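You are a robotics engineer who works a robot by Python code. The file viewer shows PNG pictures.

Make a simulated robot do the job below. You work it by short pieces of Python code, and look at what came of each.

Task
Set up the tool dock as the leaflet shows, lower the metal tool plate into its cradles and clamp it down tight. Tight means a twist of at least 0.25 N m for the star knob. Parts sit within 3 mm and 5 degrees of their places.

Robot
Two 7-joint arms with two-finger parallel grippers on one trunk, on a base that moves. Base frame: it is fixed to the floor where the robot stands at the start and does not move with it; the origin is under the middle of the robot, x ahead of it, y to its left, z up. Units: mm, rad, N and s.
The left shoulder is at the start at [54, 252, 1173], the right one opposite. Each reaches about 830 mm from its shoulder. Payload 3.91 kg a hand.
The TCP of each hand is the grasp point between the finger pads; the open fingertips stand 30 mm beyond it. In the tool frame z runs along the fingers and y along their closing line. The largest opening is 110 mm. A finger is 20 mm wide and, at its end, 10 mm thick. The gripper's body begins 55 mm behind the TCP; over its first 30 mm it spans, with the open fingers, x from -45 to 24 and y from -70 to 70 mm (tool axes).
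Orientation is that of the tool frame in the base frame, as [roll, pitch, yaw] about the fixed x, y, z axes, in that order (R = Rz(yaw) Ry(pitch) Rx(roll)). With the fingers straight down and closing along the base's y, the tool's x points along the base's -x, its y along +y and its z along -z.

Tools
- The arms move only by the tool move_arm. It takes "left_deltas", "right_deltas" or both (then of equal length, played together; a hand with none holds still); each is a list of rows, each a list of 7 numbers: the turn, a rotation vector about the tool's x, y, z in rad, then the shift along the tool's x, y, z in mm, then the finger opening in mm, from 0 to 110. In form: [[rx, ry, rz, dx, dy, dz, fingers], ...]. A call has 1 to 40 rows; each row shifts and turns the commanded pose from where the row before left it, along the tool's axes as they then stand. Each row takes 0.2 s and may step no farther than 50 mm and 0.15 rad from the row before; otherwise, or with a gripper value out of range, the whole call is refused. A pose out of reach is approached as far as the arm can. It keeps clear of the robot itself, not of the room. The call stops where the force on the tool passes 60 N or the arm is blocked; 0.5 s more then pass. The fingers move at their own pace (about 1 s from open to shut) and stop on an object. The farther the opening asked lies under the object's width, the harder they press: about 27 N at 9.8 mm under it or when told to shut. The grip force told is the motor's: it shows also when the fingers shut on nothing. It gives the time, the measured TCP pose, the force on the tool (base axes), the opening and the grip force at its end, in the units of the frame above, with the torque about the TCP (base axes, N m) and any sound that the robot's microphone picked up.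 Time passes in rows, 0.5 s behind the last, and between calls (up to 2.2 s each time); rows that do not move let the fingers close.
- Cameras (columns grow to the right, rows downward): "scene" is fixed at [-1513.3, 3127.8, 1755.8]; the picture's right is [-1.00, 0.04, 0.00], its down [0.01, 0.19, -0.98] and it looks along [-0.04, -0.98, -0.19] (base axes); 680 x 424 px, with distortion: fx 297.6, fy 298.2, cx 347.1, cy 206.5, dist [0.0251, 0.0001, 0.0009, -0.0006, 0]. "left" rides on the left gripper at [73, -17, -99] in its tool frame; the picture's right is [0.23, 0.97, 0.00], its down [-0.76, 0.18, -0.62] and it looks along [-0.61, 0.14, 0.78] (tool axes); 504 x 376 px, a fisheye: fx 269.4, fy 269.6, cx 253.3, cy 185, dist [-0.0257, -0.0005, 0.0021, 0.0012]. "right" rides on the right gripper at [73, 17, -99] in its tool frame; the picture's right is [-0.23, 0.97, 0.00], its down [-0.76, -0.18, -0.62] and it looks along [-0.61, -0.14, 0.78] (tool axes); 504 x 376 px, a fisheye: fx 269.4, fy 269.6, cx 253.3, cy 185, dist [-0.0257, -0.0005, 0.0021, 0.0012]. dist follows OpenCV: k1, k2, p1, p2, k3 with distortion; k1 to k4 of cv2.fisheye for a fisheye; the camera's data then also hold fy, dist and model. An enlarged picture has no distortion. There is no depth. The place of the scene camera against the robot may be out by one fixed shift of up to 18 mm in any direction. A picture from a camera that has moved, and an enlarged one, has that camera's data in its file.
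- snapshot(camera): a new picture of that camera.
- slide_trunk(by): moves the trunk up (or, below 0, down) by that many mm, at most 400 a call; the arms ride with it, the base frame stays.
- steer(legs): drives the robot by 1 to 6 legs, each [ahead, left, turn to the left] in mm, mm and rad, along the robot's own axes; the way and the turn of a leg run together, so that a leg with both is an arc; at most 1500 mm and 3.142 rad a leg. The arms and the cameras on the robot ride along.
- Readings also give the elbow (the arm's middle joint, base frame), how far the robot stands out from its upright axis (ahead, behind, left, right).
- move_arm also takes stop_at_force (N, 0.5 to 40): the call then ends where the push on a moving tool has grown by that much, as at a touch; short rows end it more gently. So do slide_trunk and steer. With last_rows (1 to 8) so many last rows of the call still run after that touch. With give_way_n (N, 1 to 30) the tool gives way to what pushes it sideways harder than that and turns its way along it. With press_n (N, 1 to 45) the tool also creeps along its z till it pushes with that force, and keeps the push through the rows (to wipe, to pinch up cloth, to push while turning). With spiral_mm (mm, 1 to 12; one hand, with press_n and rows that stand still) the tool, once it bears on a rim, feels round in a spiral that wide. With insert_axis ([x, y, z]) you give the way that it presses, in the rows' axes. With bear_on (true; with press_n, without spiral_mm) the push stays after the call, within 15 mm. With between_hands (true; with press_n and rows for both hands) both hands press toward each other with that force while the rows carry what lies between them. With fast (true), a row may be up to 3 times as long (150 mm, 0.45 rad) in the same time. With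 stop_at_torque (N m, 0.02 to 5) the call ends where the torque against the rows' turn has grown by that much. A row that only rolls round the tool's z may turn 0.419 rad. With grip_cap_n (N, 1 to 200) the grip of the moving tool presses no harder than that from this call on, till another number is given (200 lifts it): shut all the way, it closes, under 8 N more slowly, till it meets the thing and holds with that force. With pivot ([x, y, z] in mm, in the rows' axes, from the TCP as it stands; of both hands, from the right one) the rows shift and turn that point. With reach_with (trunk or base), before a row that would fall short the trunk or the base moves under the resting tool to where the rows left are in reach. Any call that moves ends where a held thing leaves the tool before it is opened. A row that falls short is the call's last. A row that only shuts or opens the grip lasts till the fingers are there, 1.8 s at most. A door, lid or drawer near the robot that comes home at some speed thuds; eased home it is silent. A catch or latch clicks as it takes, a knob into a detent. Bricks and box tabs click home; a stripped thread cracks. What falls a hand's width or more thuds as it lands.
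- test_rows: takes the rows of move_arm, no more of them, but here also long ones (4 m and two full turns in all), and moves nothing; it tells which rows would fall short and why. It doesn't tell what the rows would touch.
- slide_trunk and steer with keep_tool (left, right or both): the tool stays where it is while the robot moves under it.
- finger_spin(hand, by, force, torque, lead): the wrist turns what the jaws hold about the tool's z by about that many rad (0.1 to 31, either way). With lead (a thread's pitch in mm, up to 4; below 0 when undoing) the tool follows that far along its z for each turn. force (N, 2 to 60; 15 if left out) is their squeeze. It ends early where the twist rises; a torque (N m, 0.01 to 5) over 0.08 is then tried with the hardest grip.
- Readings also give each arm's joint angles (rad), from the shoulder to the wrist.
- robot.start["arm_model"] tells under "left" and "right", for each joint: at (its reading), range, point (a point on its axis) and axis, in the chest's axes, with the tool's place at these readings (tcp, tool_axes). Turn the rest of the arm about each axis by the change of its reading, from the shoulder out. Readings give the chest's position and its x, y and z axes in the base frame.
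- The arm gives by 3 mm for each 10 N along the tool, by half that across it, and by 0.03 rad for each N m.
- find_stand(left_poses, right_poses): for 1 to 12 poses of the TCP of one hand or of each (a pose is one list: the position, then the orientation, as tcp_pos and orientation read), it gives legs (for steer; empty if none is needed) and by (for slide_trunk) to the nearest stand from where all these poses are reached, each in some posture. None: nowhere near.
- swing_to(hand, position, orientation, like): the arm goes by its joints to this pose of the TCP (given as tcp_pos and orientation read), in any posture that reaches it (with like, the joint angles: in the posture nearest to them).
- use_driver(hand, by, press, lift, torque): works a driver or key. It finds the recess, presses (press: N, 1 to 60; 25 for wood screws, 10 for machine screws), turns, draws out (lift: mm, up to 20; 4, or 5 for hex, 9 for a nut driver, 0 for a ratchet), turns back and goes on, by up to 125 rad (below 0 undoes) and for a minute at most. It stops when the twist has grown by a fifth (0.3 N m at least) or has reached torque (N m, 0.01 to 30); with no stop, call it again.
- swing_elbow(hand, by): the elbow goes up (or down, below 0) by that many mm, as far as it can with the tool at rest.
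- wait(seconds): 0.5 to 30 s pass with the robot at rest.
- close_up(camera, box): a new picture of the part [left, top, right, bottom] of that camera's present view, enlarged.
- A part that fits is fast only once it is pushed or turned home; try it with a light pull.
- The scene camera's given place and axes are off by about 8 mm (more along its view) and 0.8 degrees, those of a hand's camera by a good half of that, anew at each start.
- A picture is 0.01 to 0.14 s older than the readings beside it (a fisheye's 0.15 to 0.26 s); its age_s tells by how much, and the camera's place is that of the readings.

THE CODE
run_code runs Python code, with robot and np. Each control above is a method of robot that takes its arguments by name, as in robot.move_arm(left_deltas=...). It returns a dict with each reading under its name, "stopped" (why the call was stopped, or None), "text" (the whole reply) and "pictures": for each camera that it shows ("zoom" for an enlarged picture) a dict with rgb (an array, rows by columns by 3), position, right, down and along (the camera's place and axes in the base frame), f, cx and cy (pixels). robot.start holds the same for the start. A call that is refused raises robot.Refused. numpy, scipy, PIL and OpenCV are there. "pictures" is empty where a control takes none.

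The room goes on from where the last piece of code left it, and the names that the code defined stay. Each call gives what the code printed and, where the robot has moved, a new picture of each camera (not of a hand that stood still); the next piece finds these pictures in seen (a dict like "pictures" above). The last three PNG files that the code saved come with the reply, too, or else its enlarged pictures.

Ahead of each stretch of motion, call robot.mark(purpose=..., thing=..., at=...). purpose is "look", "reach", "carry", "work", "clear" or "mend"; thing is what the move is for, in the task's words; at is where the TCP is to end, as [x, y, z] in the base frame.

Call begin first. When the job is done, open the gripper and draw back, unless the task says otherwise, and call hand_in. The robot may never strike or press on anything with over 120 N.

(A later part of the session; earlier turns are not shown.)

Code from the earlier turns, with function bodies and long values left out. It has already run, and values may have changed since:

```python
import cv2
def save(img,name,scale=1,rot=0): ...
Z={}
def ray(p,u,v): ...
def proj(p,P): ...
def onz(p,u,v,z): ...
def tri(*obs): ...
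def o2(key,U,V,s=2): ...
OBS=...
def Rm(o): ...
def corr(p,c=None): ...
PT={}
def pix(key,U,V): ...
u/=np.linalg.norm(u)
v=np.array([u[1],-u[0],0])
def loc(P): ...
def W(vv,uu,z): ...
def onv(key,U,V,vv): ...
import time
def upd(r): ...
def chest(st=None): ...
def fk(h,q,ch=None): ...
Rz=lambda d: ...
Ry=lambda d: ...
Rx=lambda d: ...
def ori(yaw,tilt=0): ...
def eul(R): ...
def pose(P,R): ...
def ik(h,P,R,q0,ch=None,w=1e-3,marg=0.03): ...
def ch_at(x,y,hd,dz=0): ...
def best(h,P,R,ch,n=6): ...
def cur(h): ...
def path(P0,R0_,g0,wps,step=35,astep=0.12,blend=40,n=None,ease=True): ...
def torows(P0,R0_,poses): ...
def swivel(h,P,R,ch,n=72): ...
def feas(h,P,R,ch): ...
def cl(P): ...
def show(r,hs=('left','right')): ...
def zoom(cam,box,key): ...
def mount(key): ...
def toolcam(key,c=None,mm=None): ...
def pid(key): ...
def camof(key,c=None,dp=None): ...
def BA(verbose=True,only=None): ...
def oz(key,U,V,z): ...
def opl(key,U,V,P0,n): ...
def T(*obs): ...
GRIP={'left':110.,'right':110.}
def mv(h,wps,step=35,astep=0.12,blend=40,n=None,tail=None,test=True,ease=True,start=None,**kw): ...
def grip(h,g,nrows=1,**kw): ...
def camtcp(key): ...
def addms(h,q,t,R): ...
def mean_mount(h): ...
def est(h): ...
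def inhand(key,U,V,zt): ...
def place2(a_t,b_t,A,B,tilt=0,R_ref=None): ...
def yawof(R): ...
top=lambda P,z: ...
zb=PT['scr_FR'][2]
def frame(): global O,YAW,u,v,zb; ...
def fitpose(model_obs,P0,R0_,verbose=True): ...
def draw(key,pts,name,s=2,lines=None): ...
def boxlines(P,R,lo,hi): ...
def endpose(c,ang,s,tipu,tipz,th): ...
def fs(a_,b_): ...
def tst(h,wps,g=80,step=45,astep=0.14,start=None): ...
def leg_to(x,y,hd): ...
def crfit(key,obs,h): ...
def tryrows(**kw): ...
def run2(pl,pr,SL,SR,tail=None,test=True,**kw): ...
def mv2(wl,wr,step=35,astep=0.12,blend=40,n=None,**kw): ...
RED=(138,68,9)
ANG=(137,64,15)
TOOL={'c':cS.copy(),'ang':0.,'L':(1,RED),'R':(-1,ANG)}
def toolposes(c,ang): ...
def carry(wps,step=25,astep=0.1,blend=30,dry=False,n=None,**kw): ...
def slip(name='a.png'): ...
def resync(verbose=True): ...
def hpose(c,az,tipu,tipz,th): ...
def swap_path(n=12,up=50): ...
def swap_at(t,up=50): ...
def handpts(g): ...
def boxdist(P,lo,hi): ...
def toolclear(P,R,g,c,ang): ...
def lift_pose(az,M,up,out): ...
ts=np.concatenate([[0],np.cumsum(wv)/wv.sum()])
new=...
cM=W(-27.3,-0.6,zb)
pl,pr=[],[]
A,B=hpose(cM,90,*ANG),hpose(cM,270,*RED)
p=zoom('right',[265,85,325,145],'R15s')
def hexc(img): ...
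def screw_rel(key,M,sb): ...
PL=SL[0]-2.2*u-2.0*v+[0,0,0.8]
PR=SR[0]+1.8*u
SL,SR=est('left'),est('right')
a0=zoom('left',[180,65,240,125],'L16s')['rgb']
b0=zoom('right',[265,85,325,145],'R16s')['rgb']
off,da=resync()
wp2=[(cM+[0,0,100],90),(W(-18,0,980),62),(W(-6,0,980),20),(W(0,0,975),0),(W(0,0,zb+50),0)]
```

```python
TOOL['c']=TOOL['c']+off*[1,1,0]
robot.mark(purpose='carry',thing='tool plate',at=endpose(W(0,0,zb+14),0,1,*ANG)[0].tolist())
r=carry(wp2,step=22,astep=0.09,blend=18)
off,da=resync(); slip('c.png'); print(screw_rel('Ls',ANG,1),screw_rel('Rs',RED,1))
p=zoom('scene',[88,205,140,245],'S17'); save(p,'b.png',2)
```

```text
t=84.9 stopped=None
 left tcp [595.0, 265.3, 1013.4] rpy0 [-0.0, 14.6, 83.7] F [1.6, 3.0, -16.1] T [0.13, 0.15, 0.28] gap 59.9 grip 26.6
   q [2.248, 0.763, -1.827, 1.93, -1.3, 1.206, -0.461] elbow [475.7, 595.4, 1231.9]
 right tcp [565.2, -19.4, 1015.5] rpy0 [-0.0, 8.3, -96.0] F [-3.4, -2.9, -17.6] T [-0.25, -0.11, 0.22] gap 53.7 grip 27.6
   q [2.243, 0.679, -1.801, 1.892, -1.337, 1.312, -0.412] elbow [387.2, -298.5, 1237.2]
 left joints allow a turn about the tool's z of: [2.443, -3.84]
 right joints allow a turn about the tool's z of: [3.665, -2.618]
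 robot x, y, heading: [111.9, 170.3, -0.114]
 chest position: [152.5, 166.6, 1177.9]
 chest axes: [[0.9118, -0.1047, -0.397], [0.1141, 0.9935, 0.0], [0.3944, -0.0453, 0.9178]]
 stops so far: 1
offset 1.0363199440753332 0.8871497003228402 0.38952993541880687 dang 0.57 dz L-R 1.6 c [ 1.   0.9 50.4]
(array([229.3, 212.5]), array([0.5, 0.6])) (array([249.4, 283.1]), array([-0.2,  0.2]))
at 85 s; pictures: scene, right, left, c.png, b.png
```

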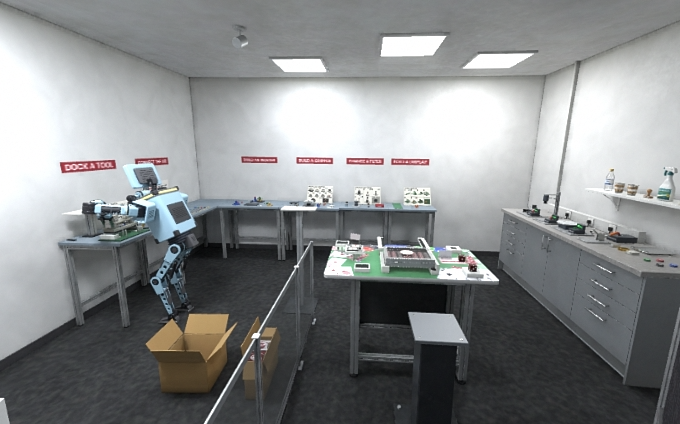

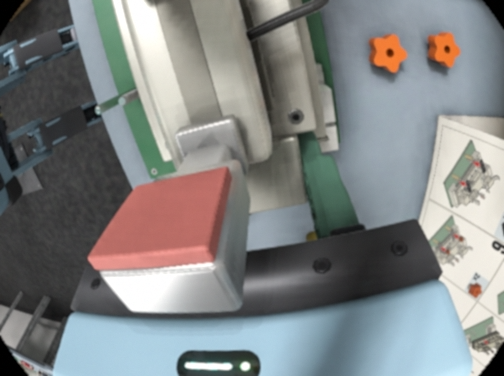

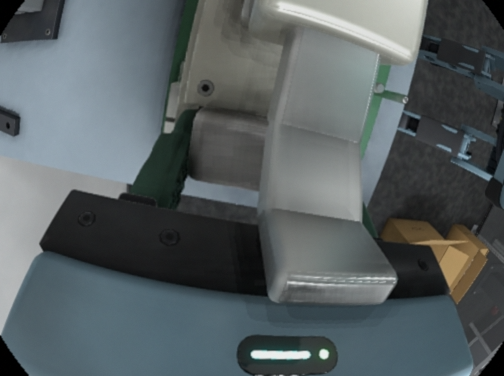

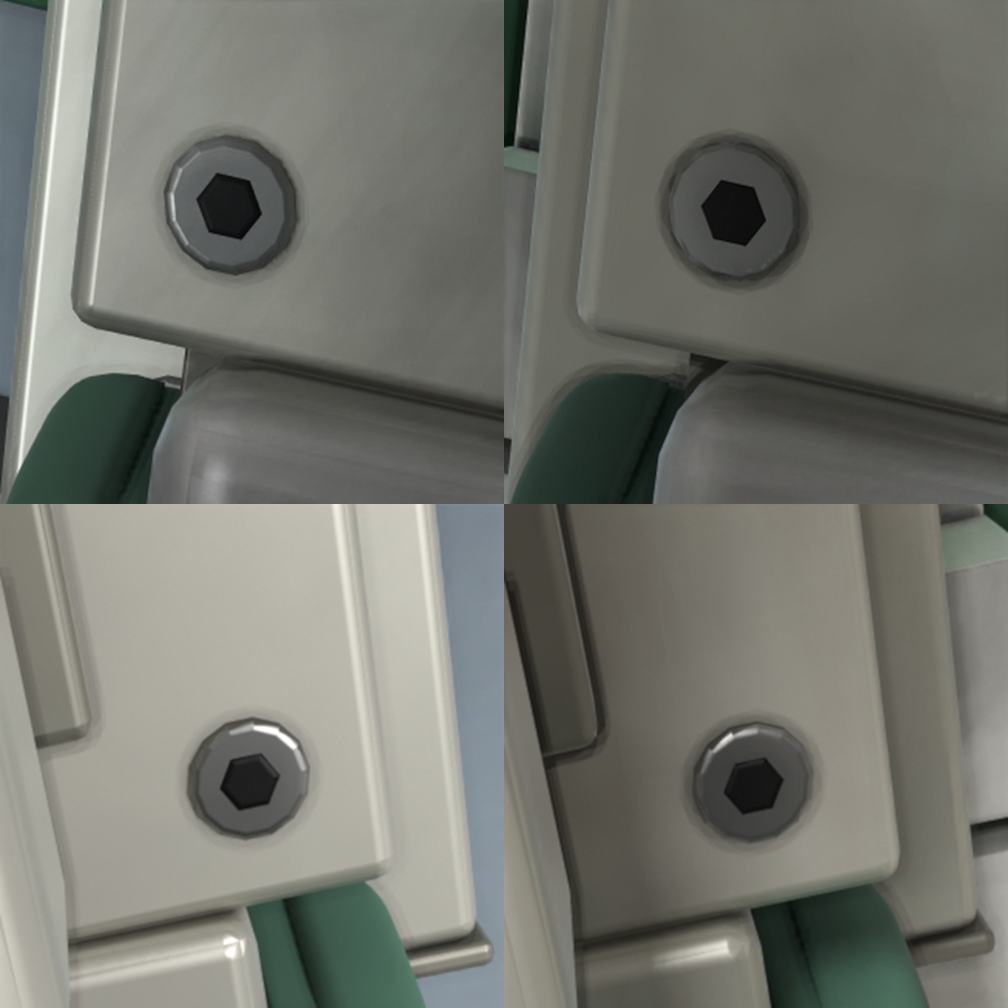

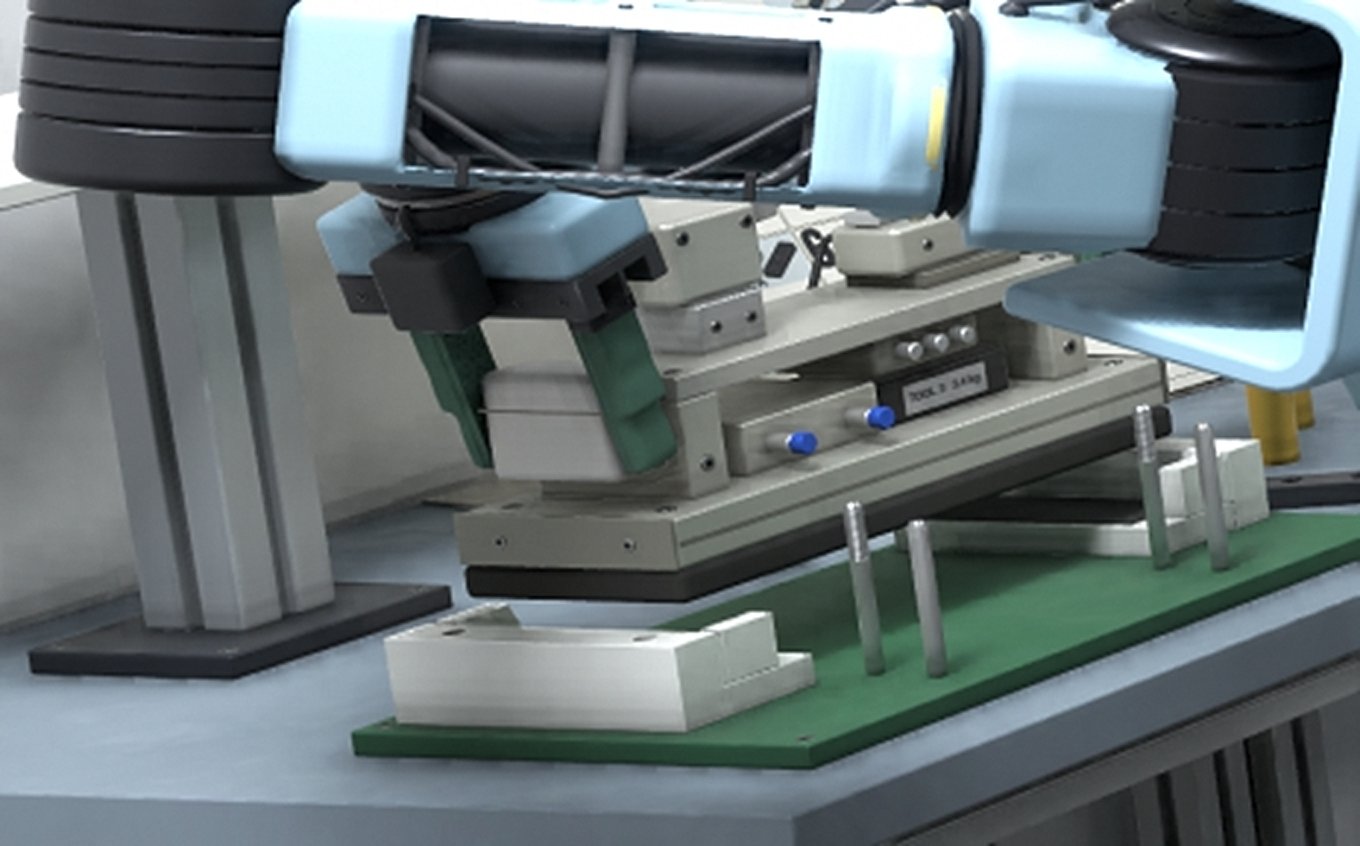

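```python
p=zoom('right',[280,25,470,165],'R17a'); save(p,'a.png',2)
p=zoom('right',[85,85,185,185],'R17b'); save(p,'b.png',2)
p=zoom('left',[0,0,225,150],'L17a'); save(p,'c.png',2)
```

```text
at 85 s; pictures: a.png, b.png, c.png
```

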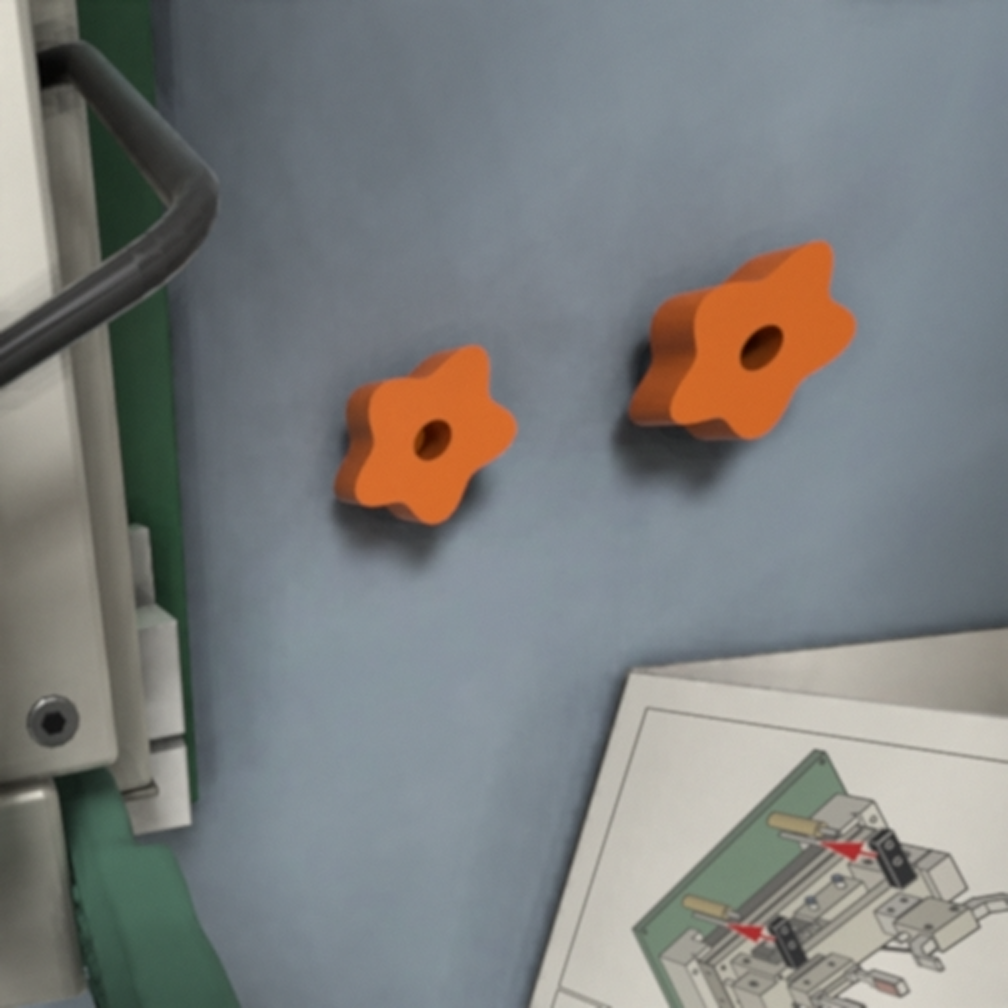

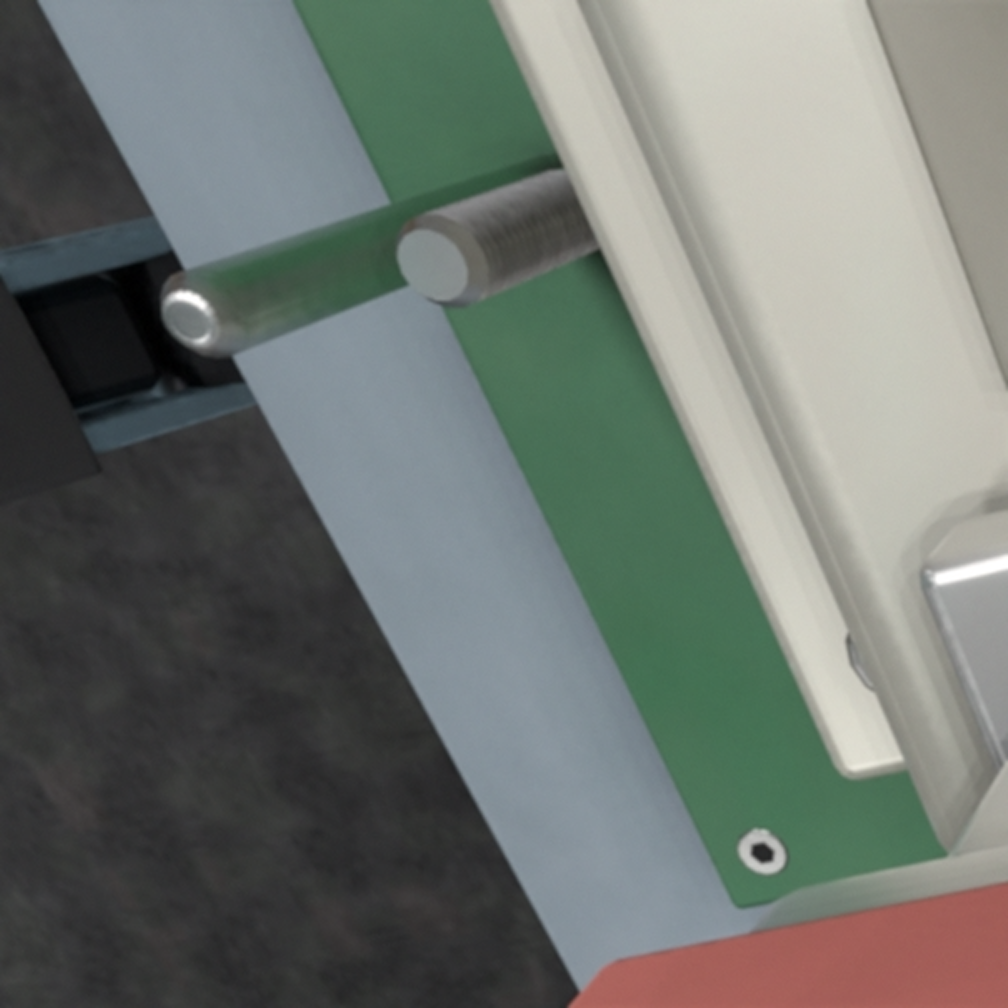

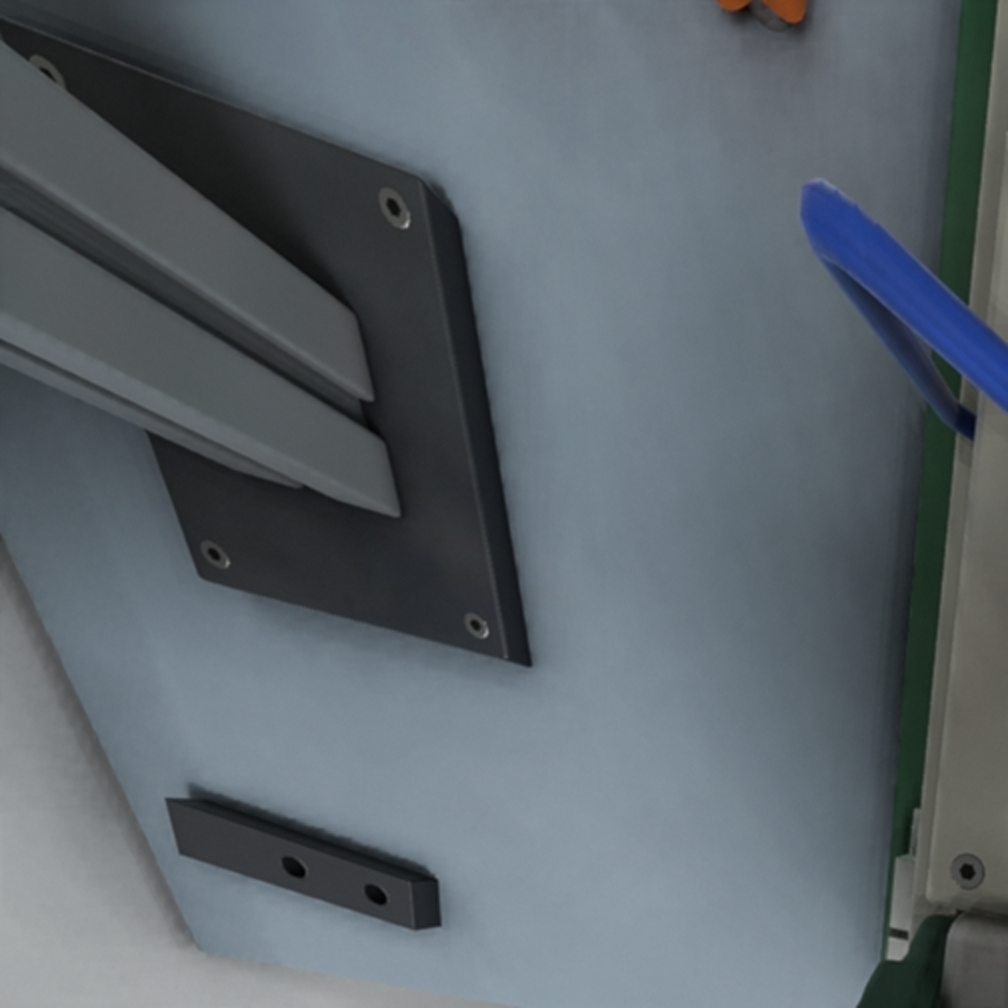

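```python
p=zoom('left',[360,60,420,120],'L17b'); save(p,'a.png',2)
p=zoom('left',[155,70,225,140],'L17c'); save(p,'b.png',2)
p=zoom('right',[280,85,350,155],'R17c'); save(p,'c.png',2)
```

```text
at 85 s; pictures: a.png, b.png, c.png
```

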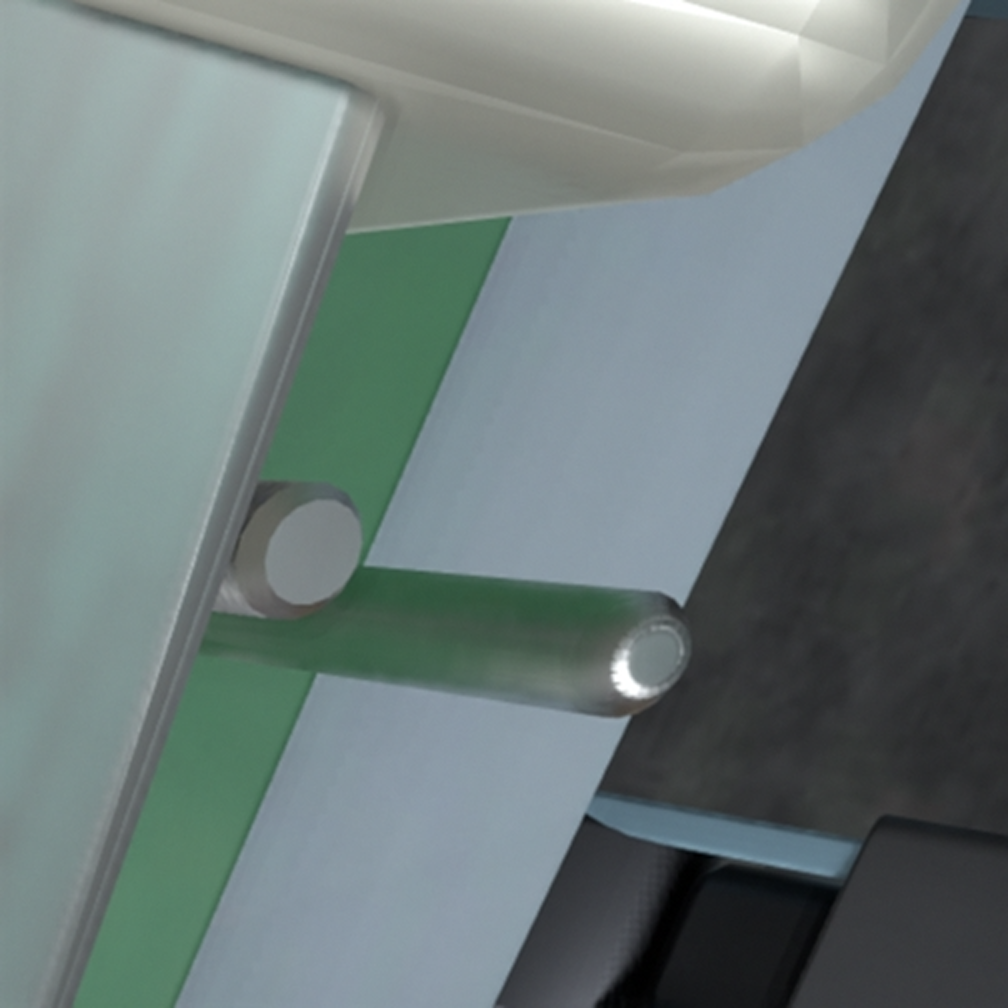

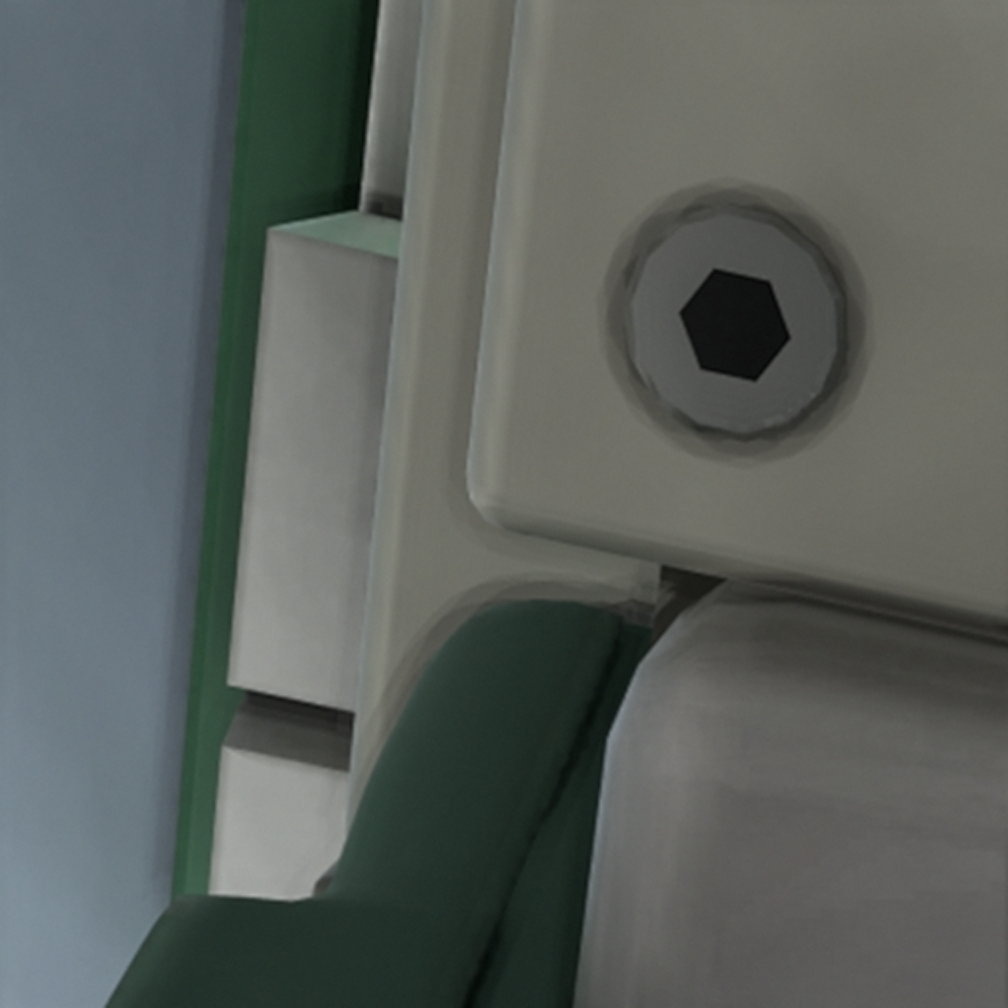

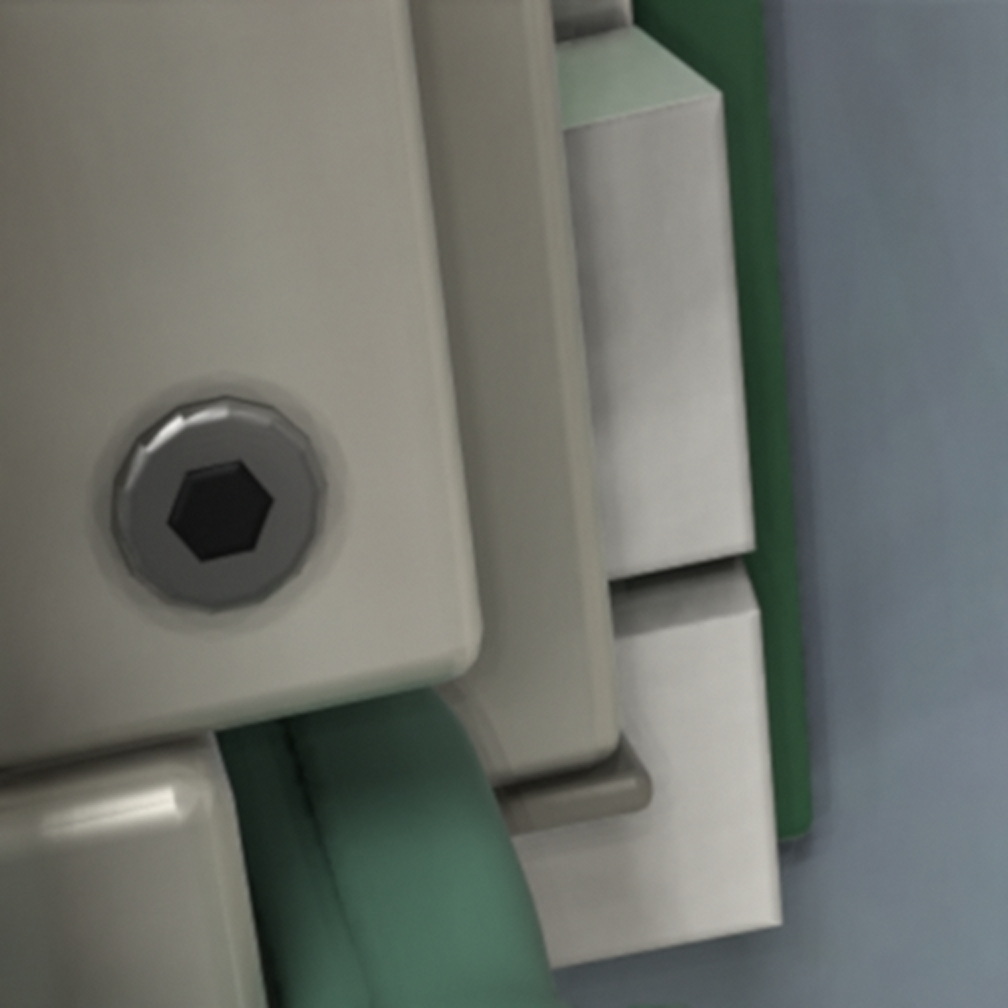

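```python
new={'knobA':('R17a',(433,439.5)),'knobB':('R17a',(761.5,347.5)),'studR':('R17b',(433,265)),'pinR':('R17b',(189,317)),'scr_FR':('R17b',(762.5,852)),'st_FL':('L17a',(476,625)),'st_BL':('L17a',(214.5,554)),'barL_h1':('L17a',(375.5,894)),'barL_h2':('L17a',(294,867)),'studL':('L17b',(313,552)),'pinL':('L17b',(653,656))}
for k,(a_,uv) in new.items(): print(k,loc(oz(a_,*uv,PT[k][2]))-loc(PT[k])); OBS[k][a_]=uv
import inspect
src=inspect.getsource(BA) if False else None
t0=time.time();print(BA(only=['knob','stud','pin','barL']),time.time()-t0); frame(); ztab=zb-10
zt_=zb+50.4-0.8+99.1
print('L screw',loc(oz('L17c',735,325,zt_+0.8)),'guide',loc(oz('L17c',268,229,zb+39)),loc(oz('L17c',228,685,zb+39)),loc(oz('L17c',221,746,zb+38.3)))
print('R screw',loc(oz('R17c',221,510,zt_-0.8)),'guide',loc(oz('R17c',722,92,zb+39)),loc(oz('R17c',755,549,zb+39)),loc(oz('R17c',781,925,zb+38.3)))
```

```text
knobA [ 3.2 -0.5  0. ]
knobB [ 4.9 -0.5  0. ]
studR [-0.9 -0.4  0. ]
pinR [-1.4 -0.4  0. ]
scr_FR [-0.2 -1.6  0. ]
st_FL [ 1.7 -1.2  0. ]
st_BL [ 1.7 -1.2  0. ]
barL_h1 [ 1.8 -0.   0. ]
barL_h2 [ 1.6 -0.3  0. ]
studL [-1.6 -0.6  0. ]
pinL [-1.7 -0.8  0. ]
left [-0.7, 0.06, -0.01] [-1.   2.6  2. ]
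right [-0.21, -0.28, 0.11] [ 2.5 -7.  -3.3]
scene [-0.15, 0.68, -0.4] [-0.5  0.6 -4.9]
left [ 277.1   79.1 1493.9] [-0.05, -0.02, 0.05] [ 0.2 -0.   0.2]
left [ 277.3   79.4 1493.7] [-0.02, -0.03, 0.02] [ 0.  -0.   0.1]
left [ 520.7  249.9 1032.9] [-0.01, 0.01, -0.03] [-0.2 -0.1  0. ]
left [ 536.9  202.7 1495.2] [0.06, 0.03, -0.04] [ 0.  -0.3  0. ]
left [ 607.8  217.5 1127.9] [0.01, -0.01, 0.02] [ 0.2 -0.1 -0.9]
left [ 636.8   96.7 1079.9] [0.09, -0.04, -0.02] [ 0.3  0.6 -0.1]
left [ 714.6   79.1 1043.4] [-0.01, -0.09, -0.07] [ 0.6 -0.8  1.2]
left [742.9  73.5 990.4] [-0.01, 0.03, 0.02] [-0.3  0.  -0.2]
right [ 233.6 -183.4 1468.4] [-0.03, 0.04, -0.02] [-0.4  0.1 -0.2]
right [ 452.4  118.  1081.9] [0.07, 0.02, 0.07] [-1.2 -0.1  0.3]
right [ 525.4 -201.  1007.5] [0.01, -0.02, -0.01] [0.2 0.6 0.4]
right [ 526.5 -200.4 1111. ] [0.03, -0.07, 0.08] [ 0.8  0.1 -0.5]
right [ 589.4   34.3 1127.1] [0.02, 0.14, -0.04] [-0.6  0.1 -3.1]
right [ 632.3  -70.7 1064.6] [-0.05, 0.08, -0.03] [-0.6  0.6  0.1]
right [ 634.5  -44.8 1004. ] [-0.02, -0.01, 0.0] [ 0.2 -0.3  0. ]
right [ 641.7  -98.  1366.2] [-0.07, -0.1, -0.01] [ 0.3 -0.3  0.6]
fingers [[0.3, 0.9], [-0.4, 0.7], [0.1, 0.2], [-0.6, 0.1], [0.9, -1.0], [1.2, -0.9], [-0.8, -0.1], [-0.3, 0.3]]
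pinR [458.4  45.5 943.9] sd [0.3 0.2 0.6] {'L0_base': 0.4, 'R0_base': 0.2, 'S0_base': 1.0, 'L3': 0.4, 'R14a': 0.0, 'R17b': 0.0}
studR [488.1  41.9 951.9] sd [0.2 0.2 0.5] {'L0_base': 0.1, 'R0_base': 0.2, 'S0_base': 0.4, 'L3': 0.3, 'R6_a': 0.1, 'R14a': 0.2, 'R17b': 0.1}
pinL [478.4 220.1 943.9] sd [0.3 0.3 0.5] {'L0_base': 0.3, 'R0_base': 0.3, 'S0_base': 0.4, 'R3_left': 0.1, 'R14b': 0.2, 'L17b': 0.1}
studL [508.1 216.7 952.1] sd [0.3 0.3 0.5] {'L0_base': 0.4, 'R0_base': 0.1, 'S0_base': 0.3, 'R3_left': 0.0, 'R14b': 0.0, 'L17b': 0.1}
knobB [773.7  -1.2 884.9] sd [0.4 0.3 0.6] {'L0_base': 0.2, 'R0_base': 0.6, 'S0_base': 0.4, 'L6_cr': 0.4, 'R6_a': 0.1, 'L9_k': 0.1, 'R17a': 0.1}
knobA [703.6   4.5 884.8] sd [0.3 0.3 0.6] {'L0_base': 0.1, 'S0_base': 0.7, 'L6_cr': 0.2, 'R6_a': 0.2, 'L9_k': 0.2, 'L14a': 0.4, 'R17a': 0.1}
barL_h1 [904.2 281.3 870.6] sd [0.7 0.5 0.8] {'L0_parts2': 0.2, 'S0_left': 0.2, 'L6_tool': 0.4, 'L17a': 0.1}
barL_h2 [933.1 272.9 870.6] sd [0.7 0.5 0.8] {'L0_parts2': 0.5, 'S0_left': 0.1, 'L6_tool': 0.1, 'L17a': 0.0}
107.67644074256688 7.769795179367065
O [579.6 120.  870.2] yaw -6.515050801361109
L screw [ 28.  113.4 149.5] guide [ 67.6 124.8  39. ] [ 67.5 152.9  39. ] [ 67.8 157.1  38.3]
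R screw [  29.3 -109.2  147.9] guide [  68.4 -124.    39. ] [  68.5 -152.2   39. ] [  68.7 -178.8   38.3]
at 85 s; pictures: none, as the robot has not moved
```

```python
c0=TOOL['c']; c1=c0-1.7*u-0.3*v
r=carry([(c1-[0,0,6],0),(top(c1,zb+10),0)],step=5,blend=3,stop_at_force=10)
TOOL['c']=top(c1,zb+14); off,da=resync()
p=zoom('scene',[88,205,140,245],'S18'); save(p,'b.png',2)
```

```text
t=87.5 stopped=stopped in row 10 (right hand): the force on the tool changed by as much as was asked; the commanded pose now lies on the row's line, as far along as the tool got
 left tcp [595.6, 263.6, 980.3] rpy0 [-0.0, 14.7, 83.6] F [0.5, 2.0, -16.7] T [0.01, 0.0, 0.0] gap 60.1 grip 26.8
   q [2.197, 0.752, -1.859, 1.929, -1.354, 1.154, -0.459] elbow [479.1, 590.5, 1217.2]
 right tcp [563.5, -23.0, 983.3] rpy0 [-0.2, 8.6, -96.3] F [-1.4, -2.4, -14.1] T [-0.04, 0.03, 0.0] gap 53.7 grip 26.7
   q [2.204, 0.682, -1.847, 1.904, -1.388, 1.251, -0.403] elbow [387.5, -300.9, 1221.2]
 left joints allow a turn about the tool's z of: [2.443, -3.665]
 right joints allow a turn about the tool's z of: [3.665, -2.618]
 robot x, y, heading: [111.9, 170.3, -0.114]
 chest position: [153.2, 166.5, 1176.8]
 chest axes: [[0.9108, -0.1046, -0.3994], [0.1141, 0.9935, -0.0001], [0.3968, -0.0455, 0.9168]]
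 stops so far: 1
 stopped in row 10 (right hand): the force on the tool changed by as much as was asked; the commanded pose now lies on the row's line, as far along as the tool got
offset 1.713972925859653 0.32834038137281574 2.343340238831331 dang 0.36 dz L-R 0.9 c [ 1.2 -0.8 16.3]
at 87 s; pictures: scene, right, left, b.png
```

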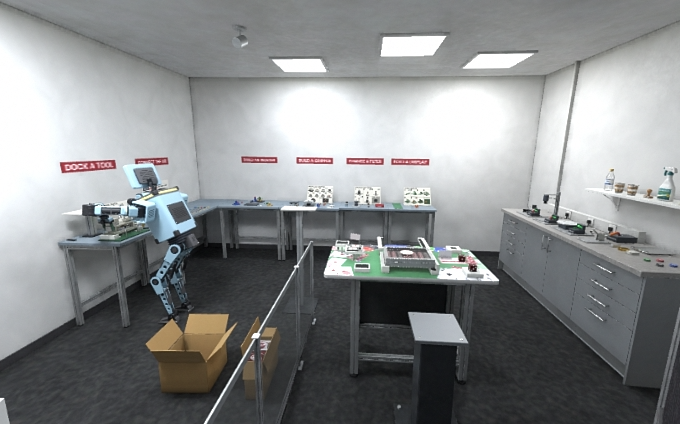

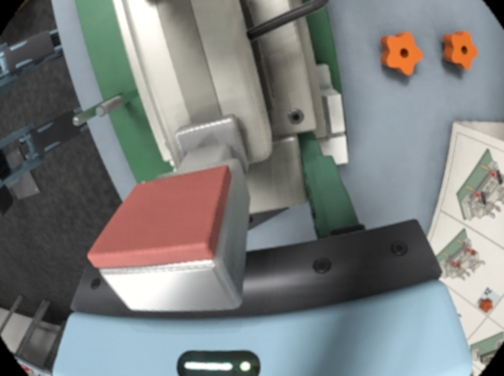

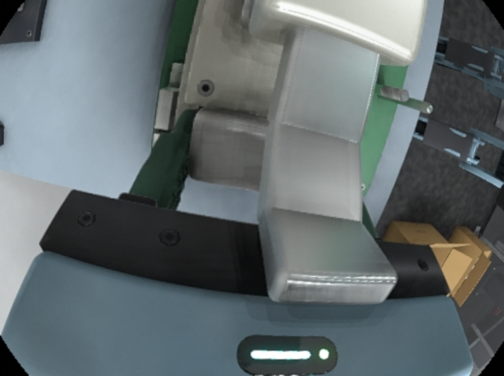

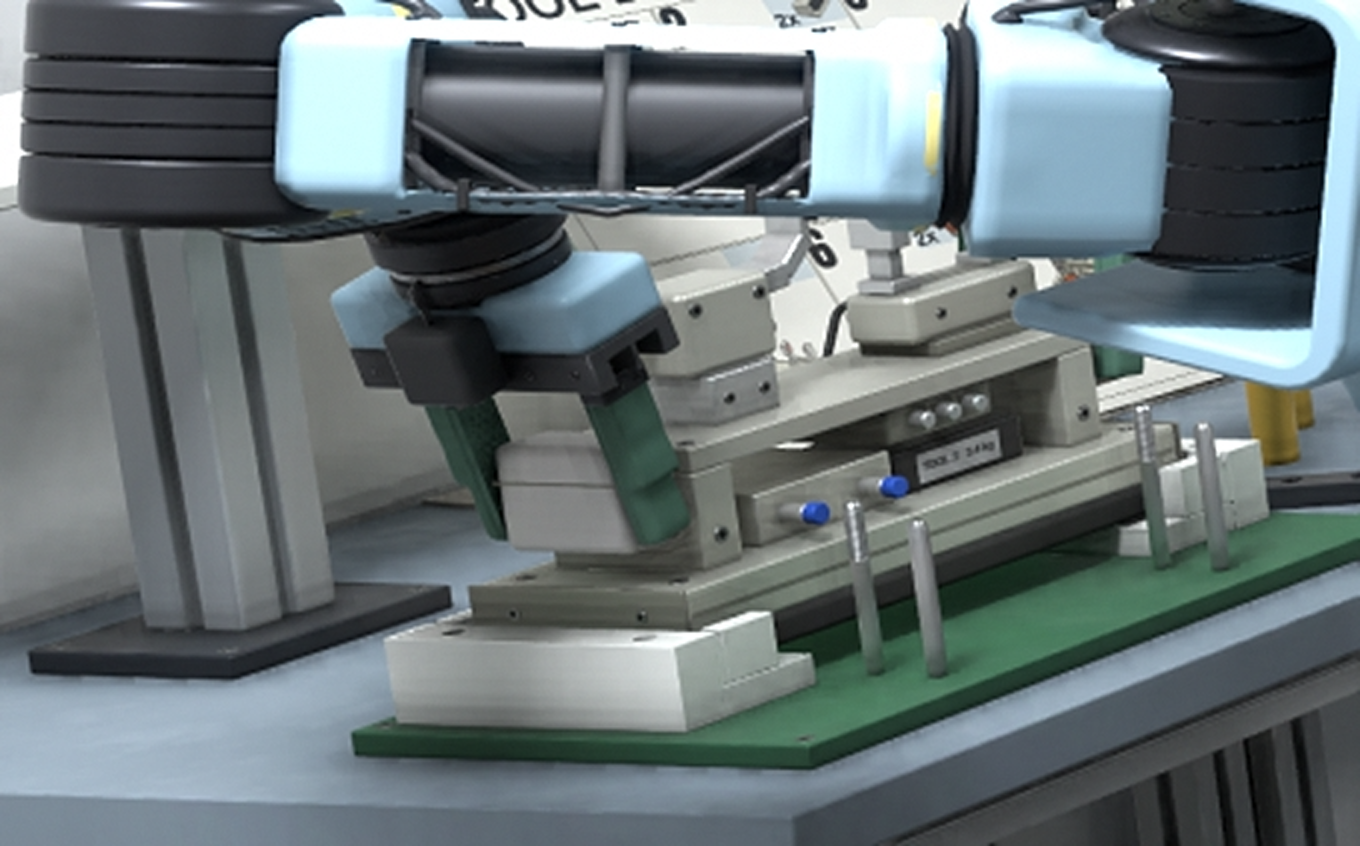

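```python
SL,SR=est('left'),est('right')
r=run2([(SL[0]-[0,0,d_],SL[1],0) for d_ in(2,4.2)],[(SR[0]-[0,0,d_],SR[1],0) for d_ in(2,4.2)],SL,SR)
if r['left_ft_force'][2]>-11 and r['right_ft_force'][2]>-11:
    robot.mark(purpose='clear',thing='tool plate',at=(SR[0]+[0,0,55]).tolist())
    r=robot.move_arm(left_deltas=[[0.]*6+[84.]],right_deltas=[[0.]*6+[80.]]); GRIP['left']=84;GRIP['right']=80; show(r)
    SL,SR=est('left'),est('right')
    p=zoom('left',[150,60,230,140],'L19'); save(p,'a.png',2)
    p=zoom('right',[280,75,360,170],'R19'); save(p,'c.png',2)
    p=zoom('scene',[88,205,140,245],'S19'); save(p,'b.png',2)
```

```text
t=88.0 stopped=None
 left tcp [595.4, 263.4, 980.1] rpy0 [-0.0, 14.7, 83.6] F [2.5, 6.9, -8.3] T [-0.08, 0.06, 0.03] gap 60.1 grip 26.8
   q [2.194, 0.75, -1.859, 1.927, -1.358, 1.152, -0.459] elbow [478.2, 589.0, 1217.8]
 right tcp [563.4, -23.1, 983.2] rpy0 [-0.1, 8.6, -96.3] F [-1.9, -5.4, -5.2] T [-0.06, 0.11, 0.07] gap 53.7 grip 26.8
   q [2.203, 0.682, -1.847, 1.902, -1.389, 1.251, -0.405] elbow [387.5, -300.9, 1221.2]
 left joints allow a turn about the tool's z of: [2.443, -3.665]
 right joints allow a turn about the tool's z of: [3.665, -2.618]
 robot x, y, heading: [111.9, 170.4, -0.114]
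 chest position: [152.4, 167.3, 1178.4]
 chest axes: [[0.9113, -0.1048, -0.3981], [0.1141, 0.9935, -0.0002], [0.3955, -0.0452, 0.9173]]
 stops so far: 1
t=89.2 stopped=None
 left tcp [593.9, 261.6, 975.2] rpy0 [0.1, 14.8, 83.1] F [0.6, 0.0, -0.6] T [0.05, -0.01, 0.0] gap 84.0 grip 0.0
   q [2.185, 0.745, -1.861, 1.927, -1.363, 1.147, -0.463] elbow [481.1, 585.8, 1215.2]
 right tcp [564.6, -21.0, 978.6] rpy0 [-0.4, 8.9, -96.5] F [0.5, 0.3, 0.1] T [0.02, 0.0, 0.02] gap 80.0 grip 0.0
   q [2.19, 0.679, -1.847, 1.895, -1.388, 1.246, -0.408] elbow [389.8, -302.3, 1218.0]
 left joints allow a turn about the tool's z of: [2.443, -3.665]
 right joints allow a turn about the tool's z of: [3.665, -2.618]
 robot x, y, heading: [111.9, 170.3, -0.114]
 chest position: [152.4, 167.5, 1177.9]
 chest axes: [[0.9115, -0.1048, -0.3978], [0.1142, 0.9935, -0.0002], [0.3952, -0.0453, 0.9175]]
 stops so far: 1
at 89 s; pictures: scene, right, left, a.png, c.png, b.png
```

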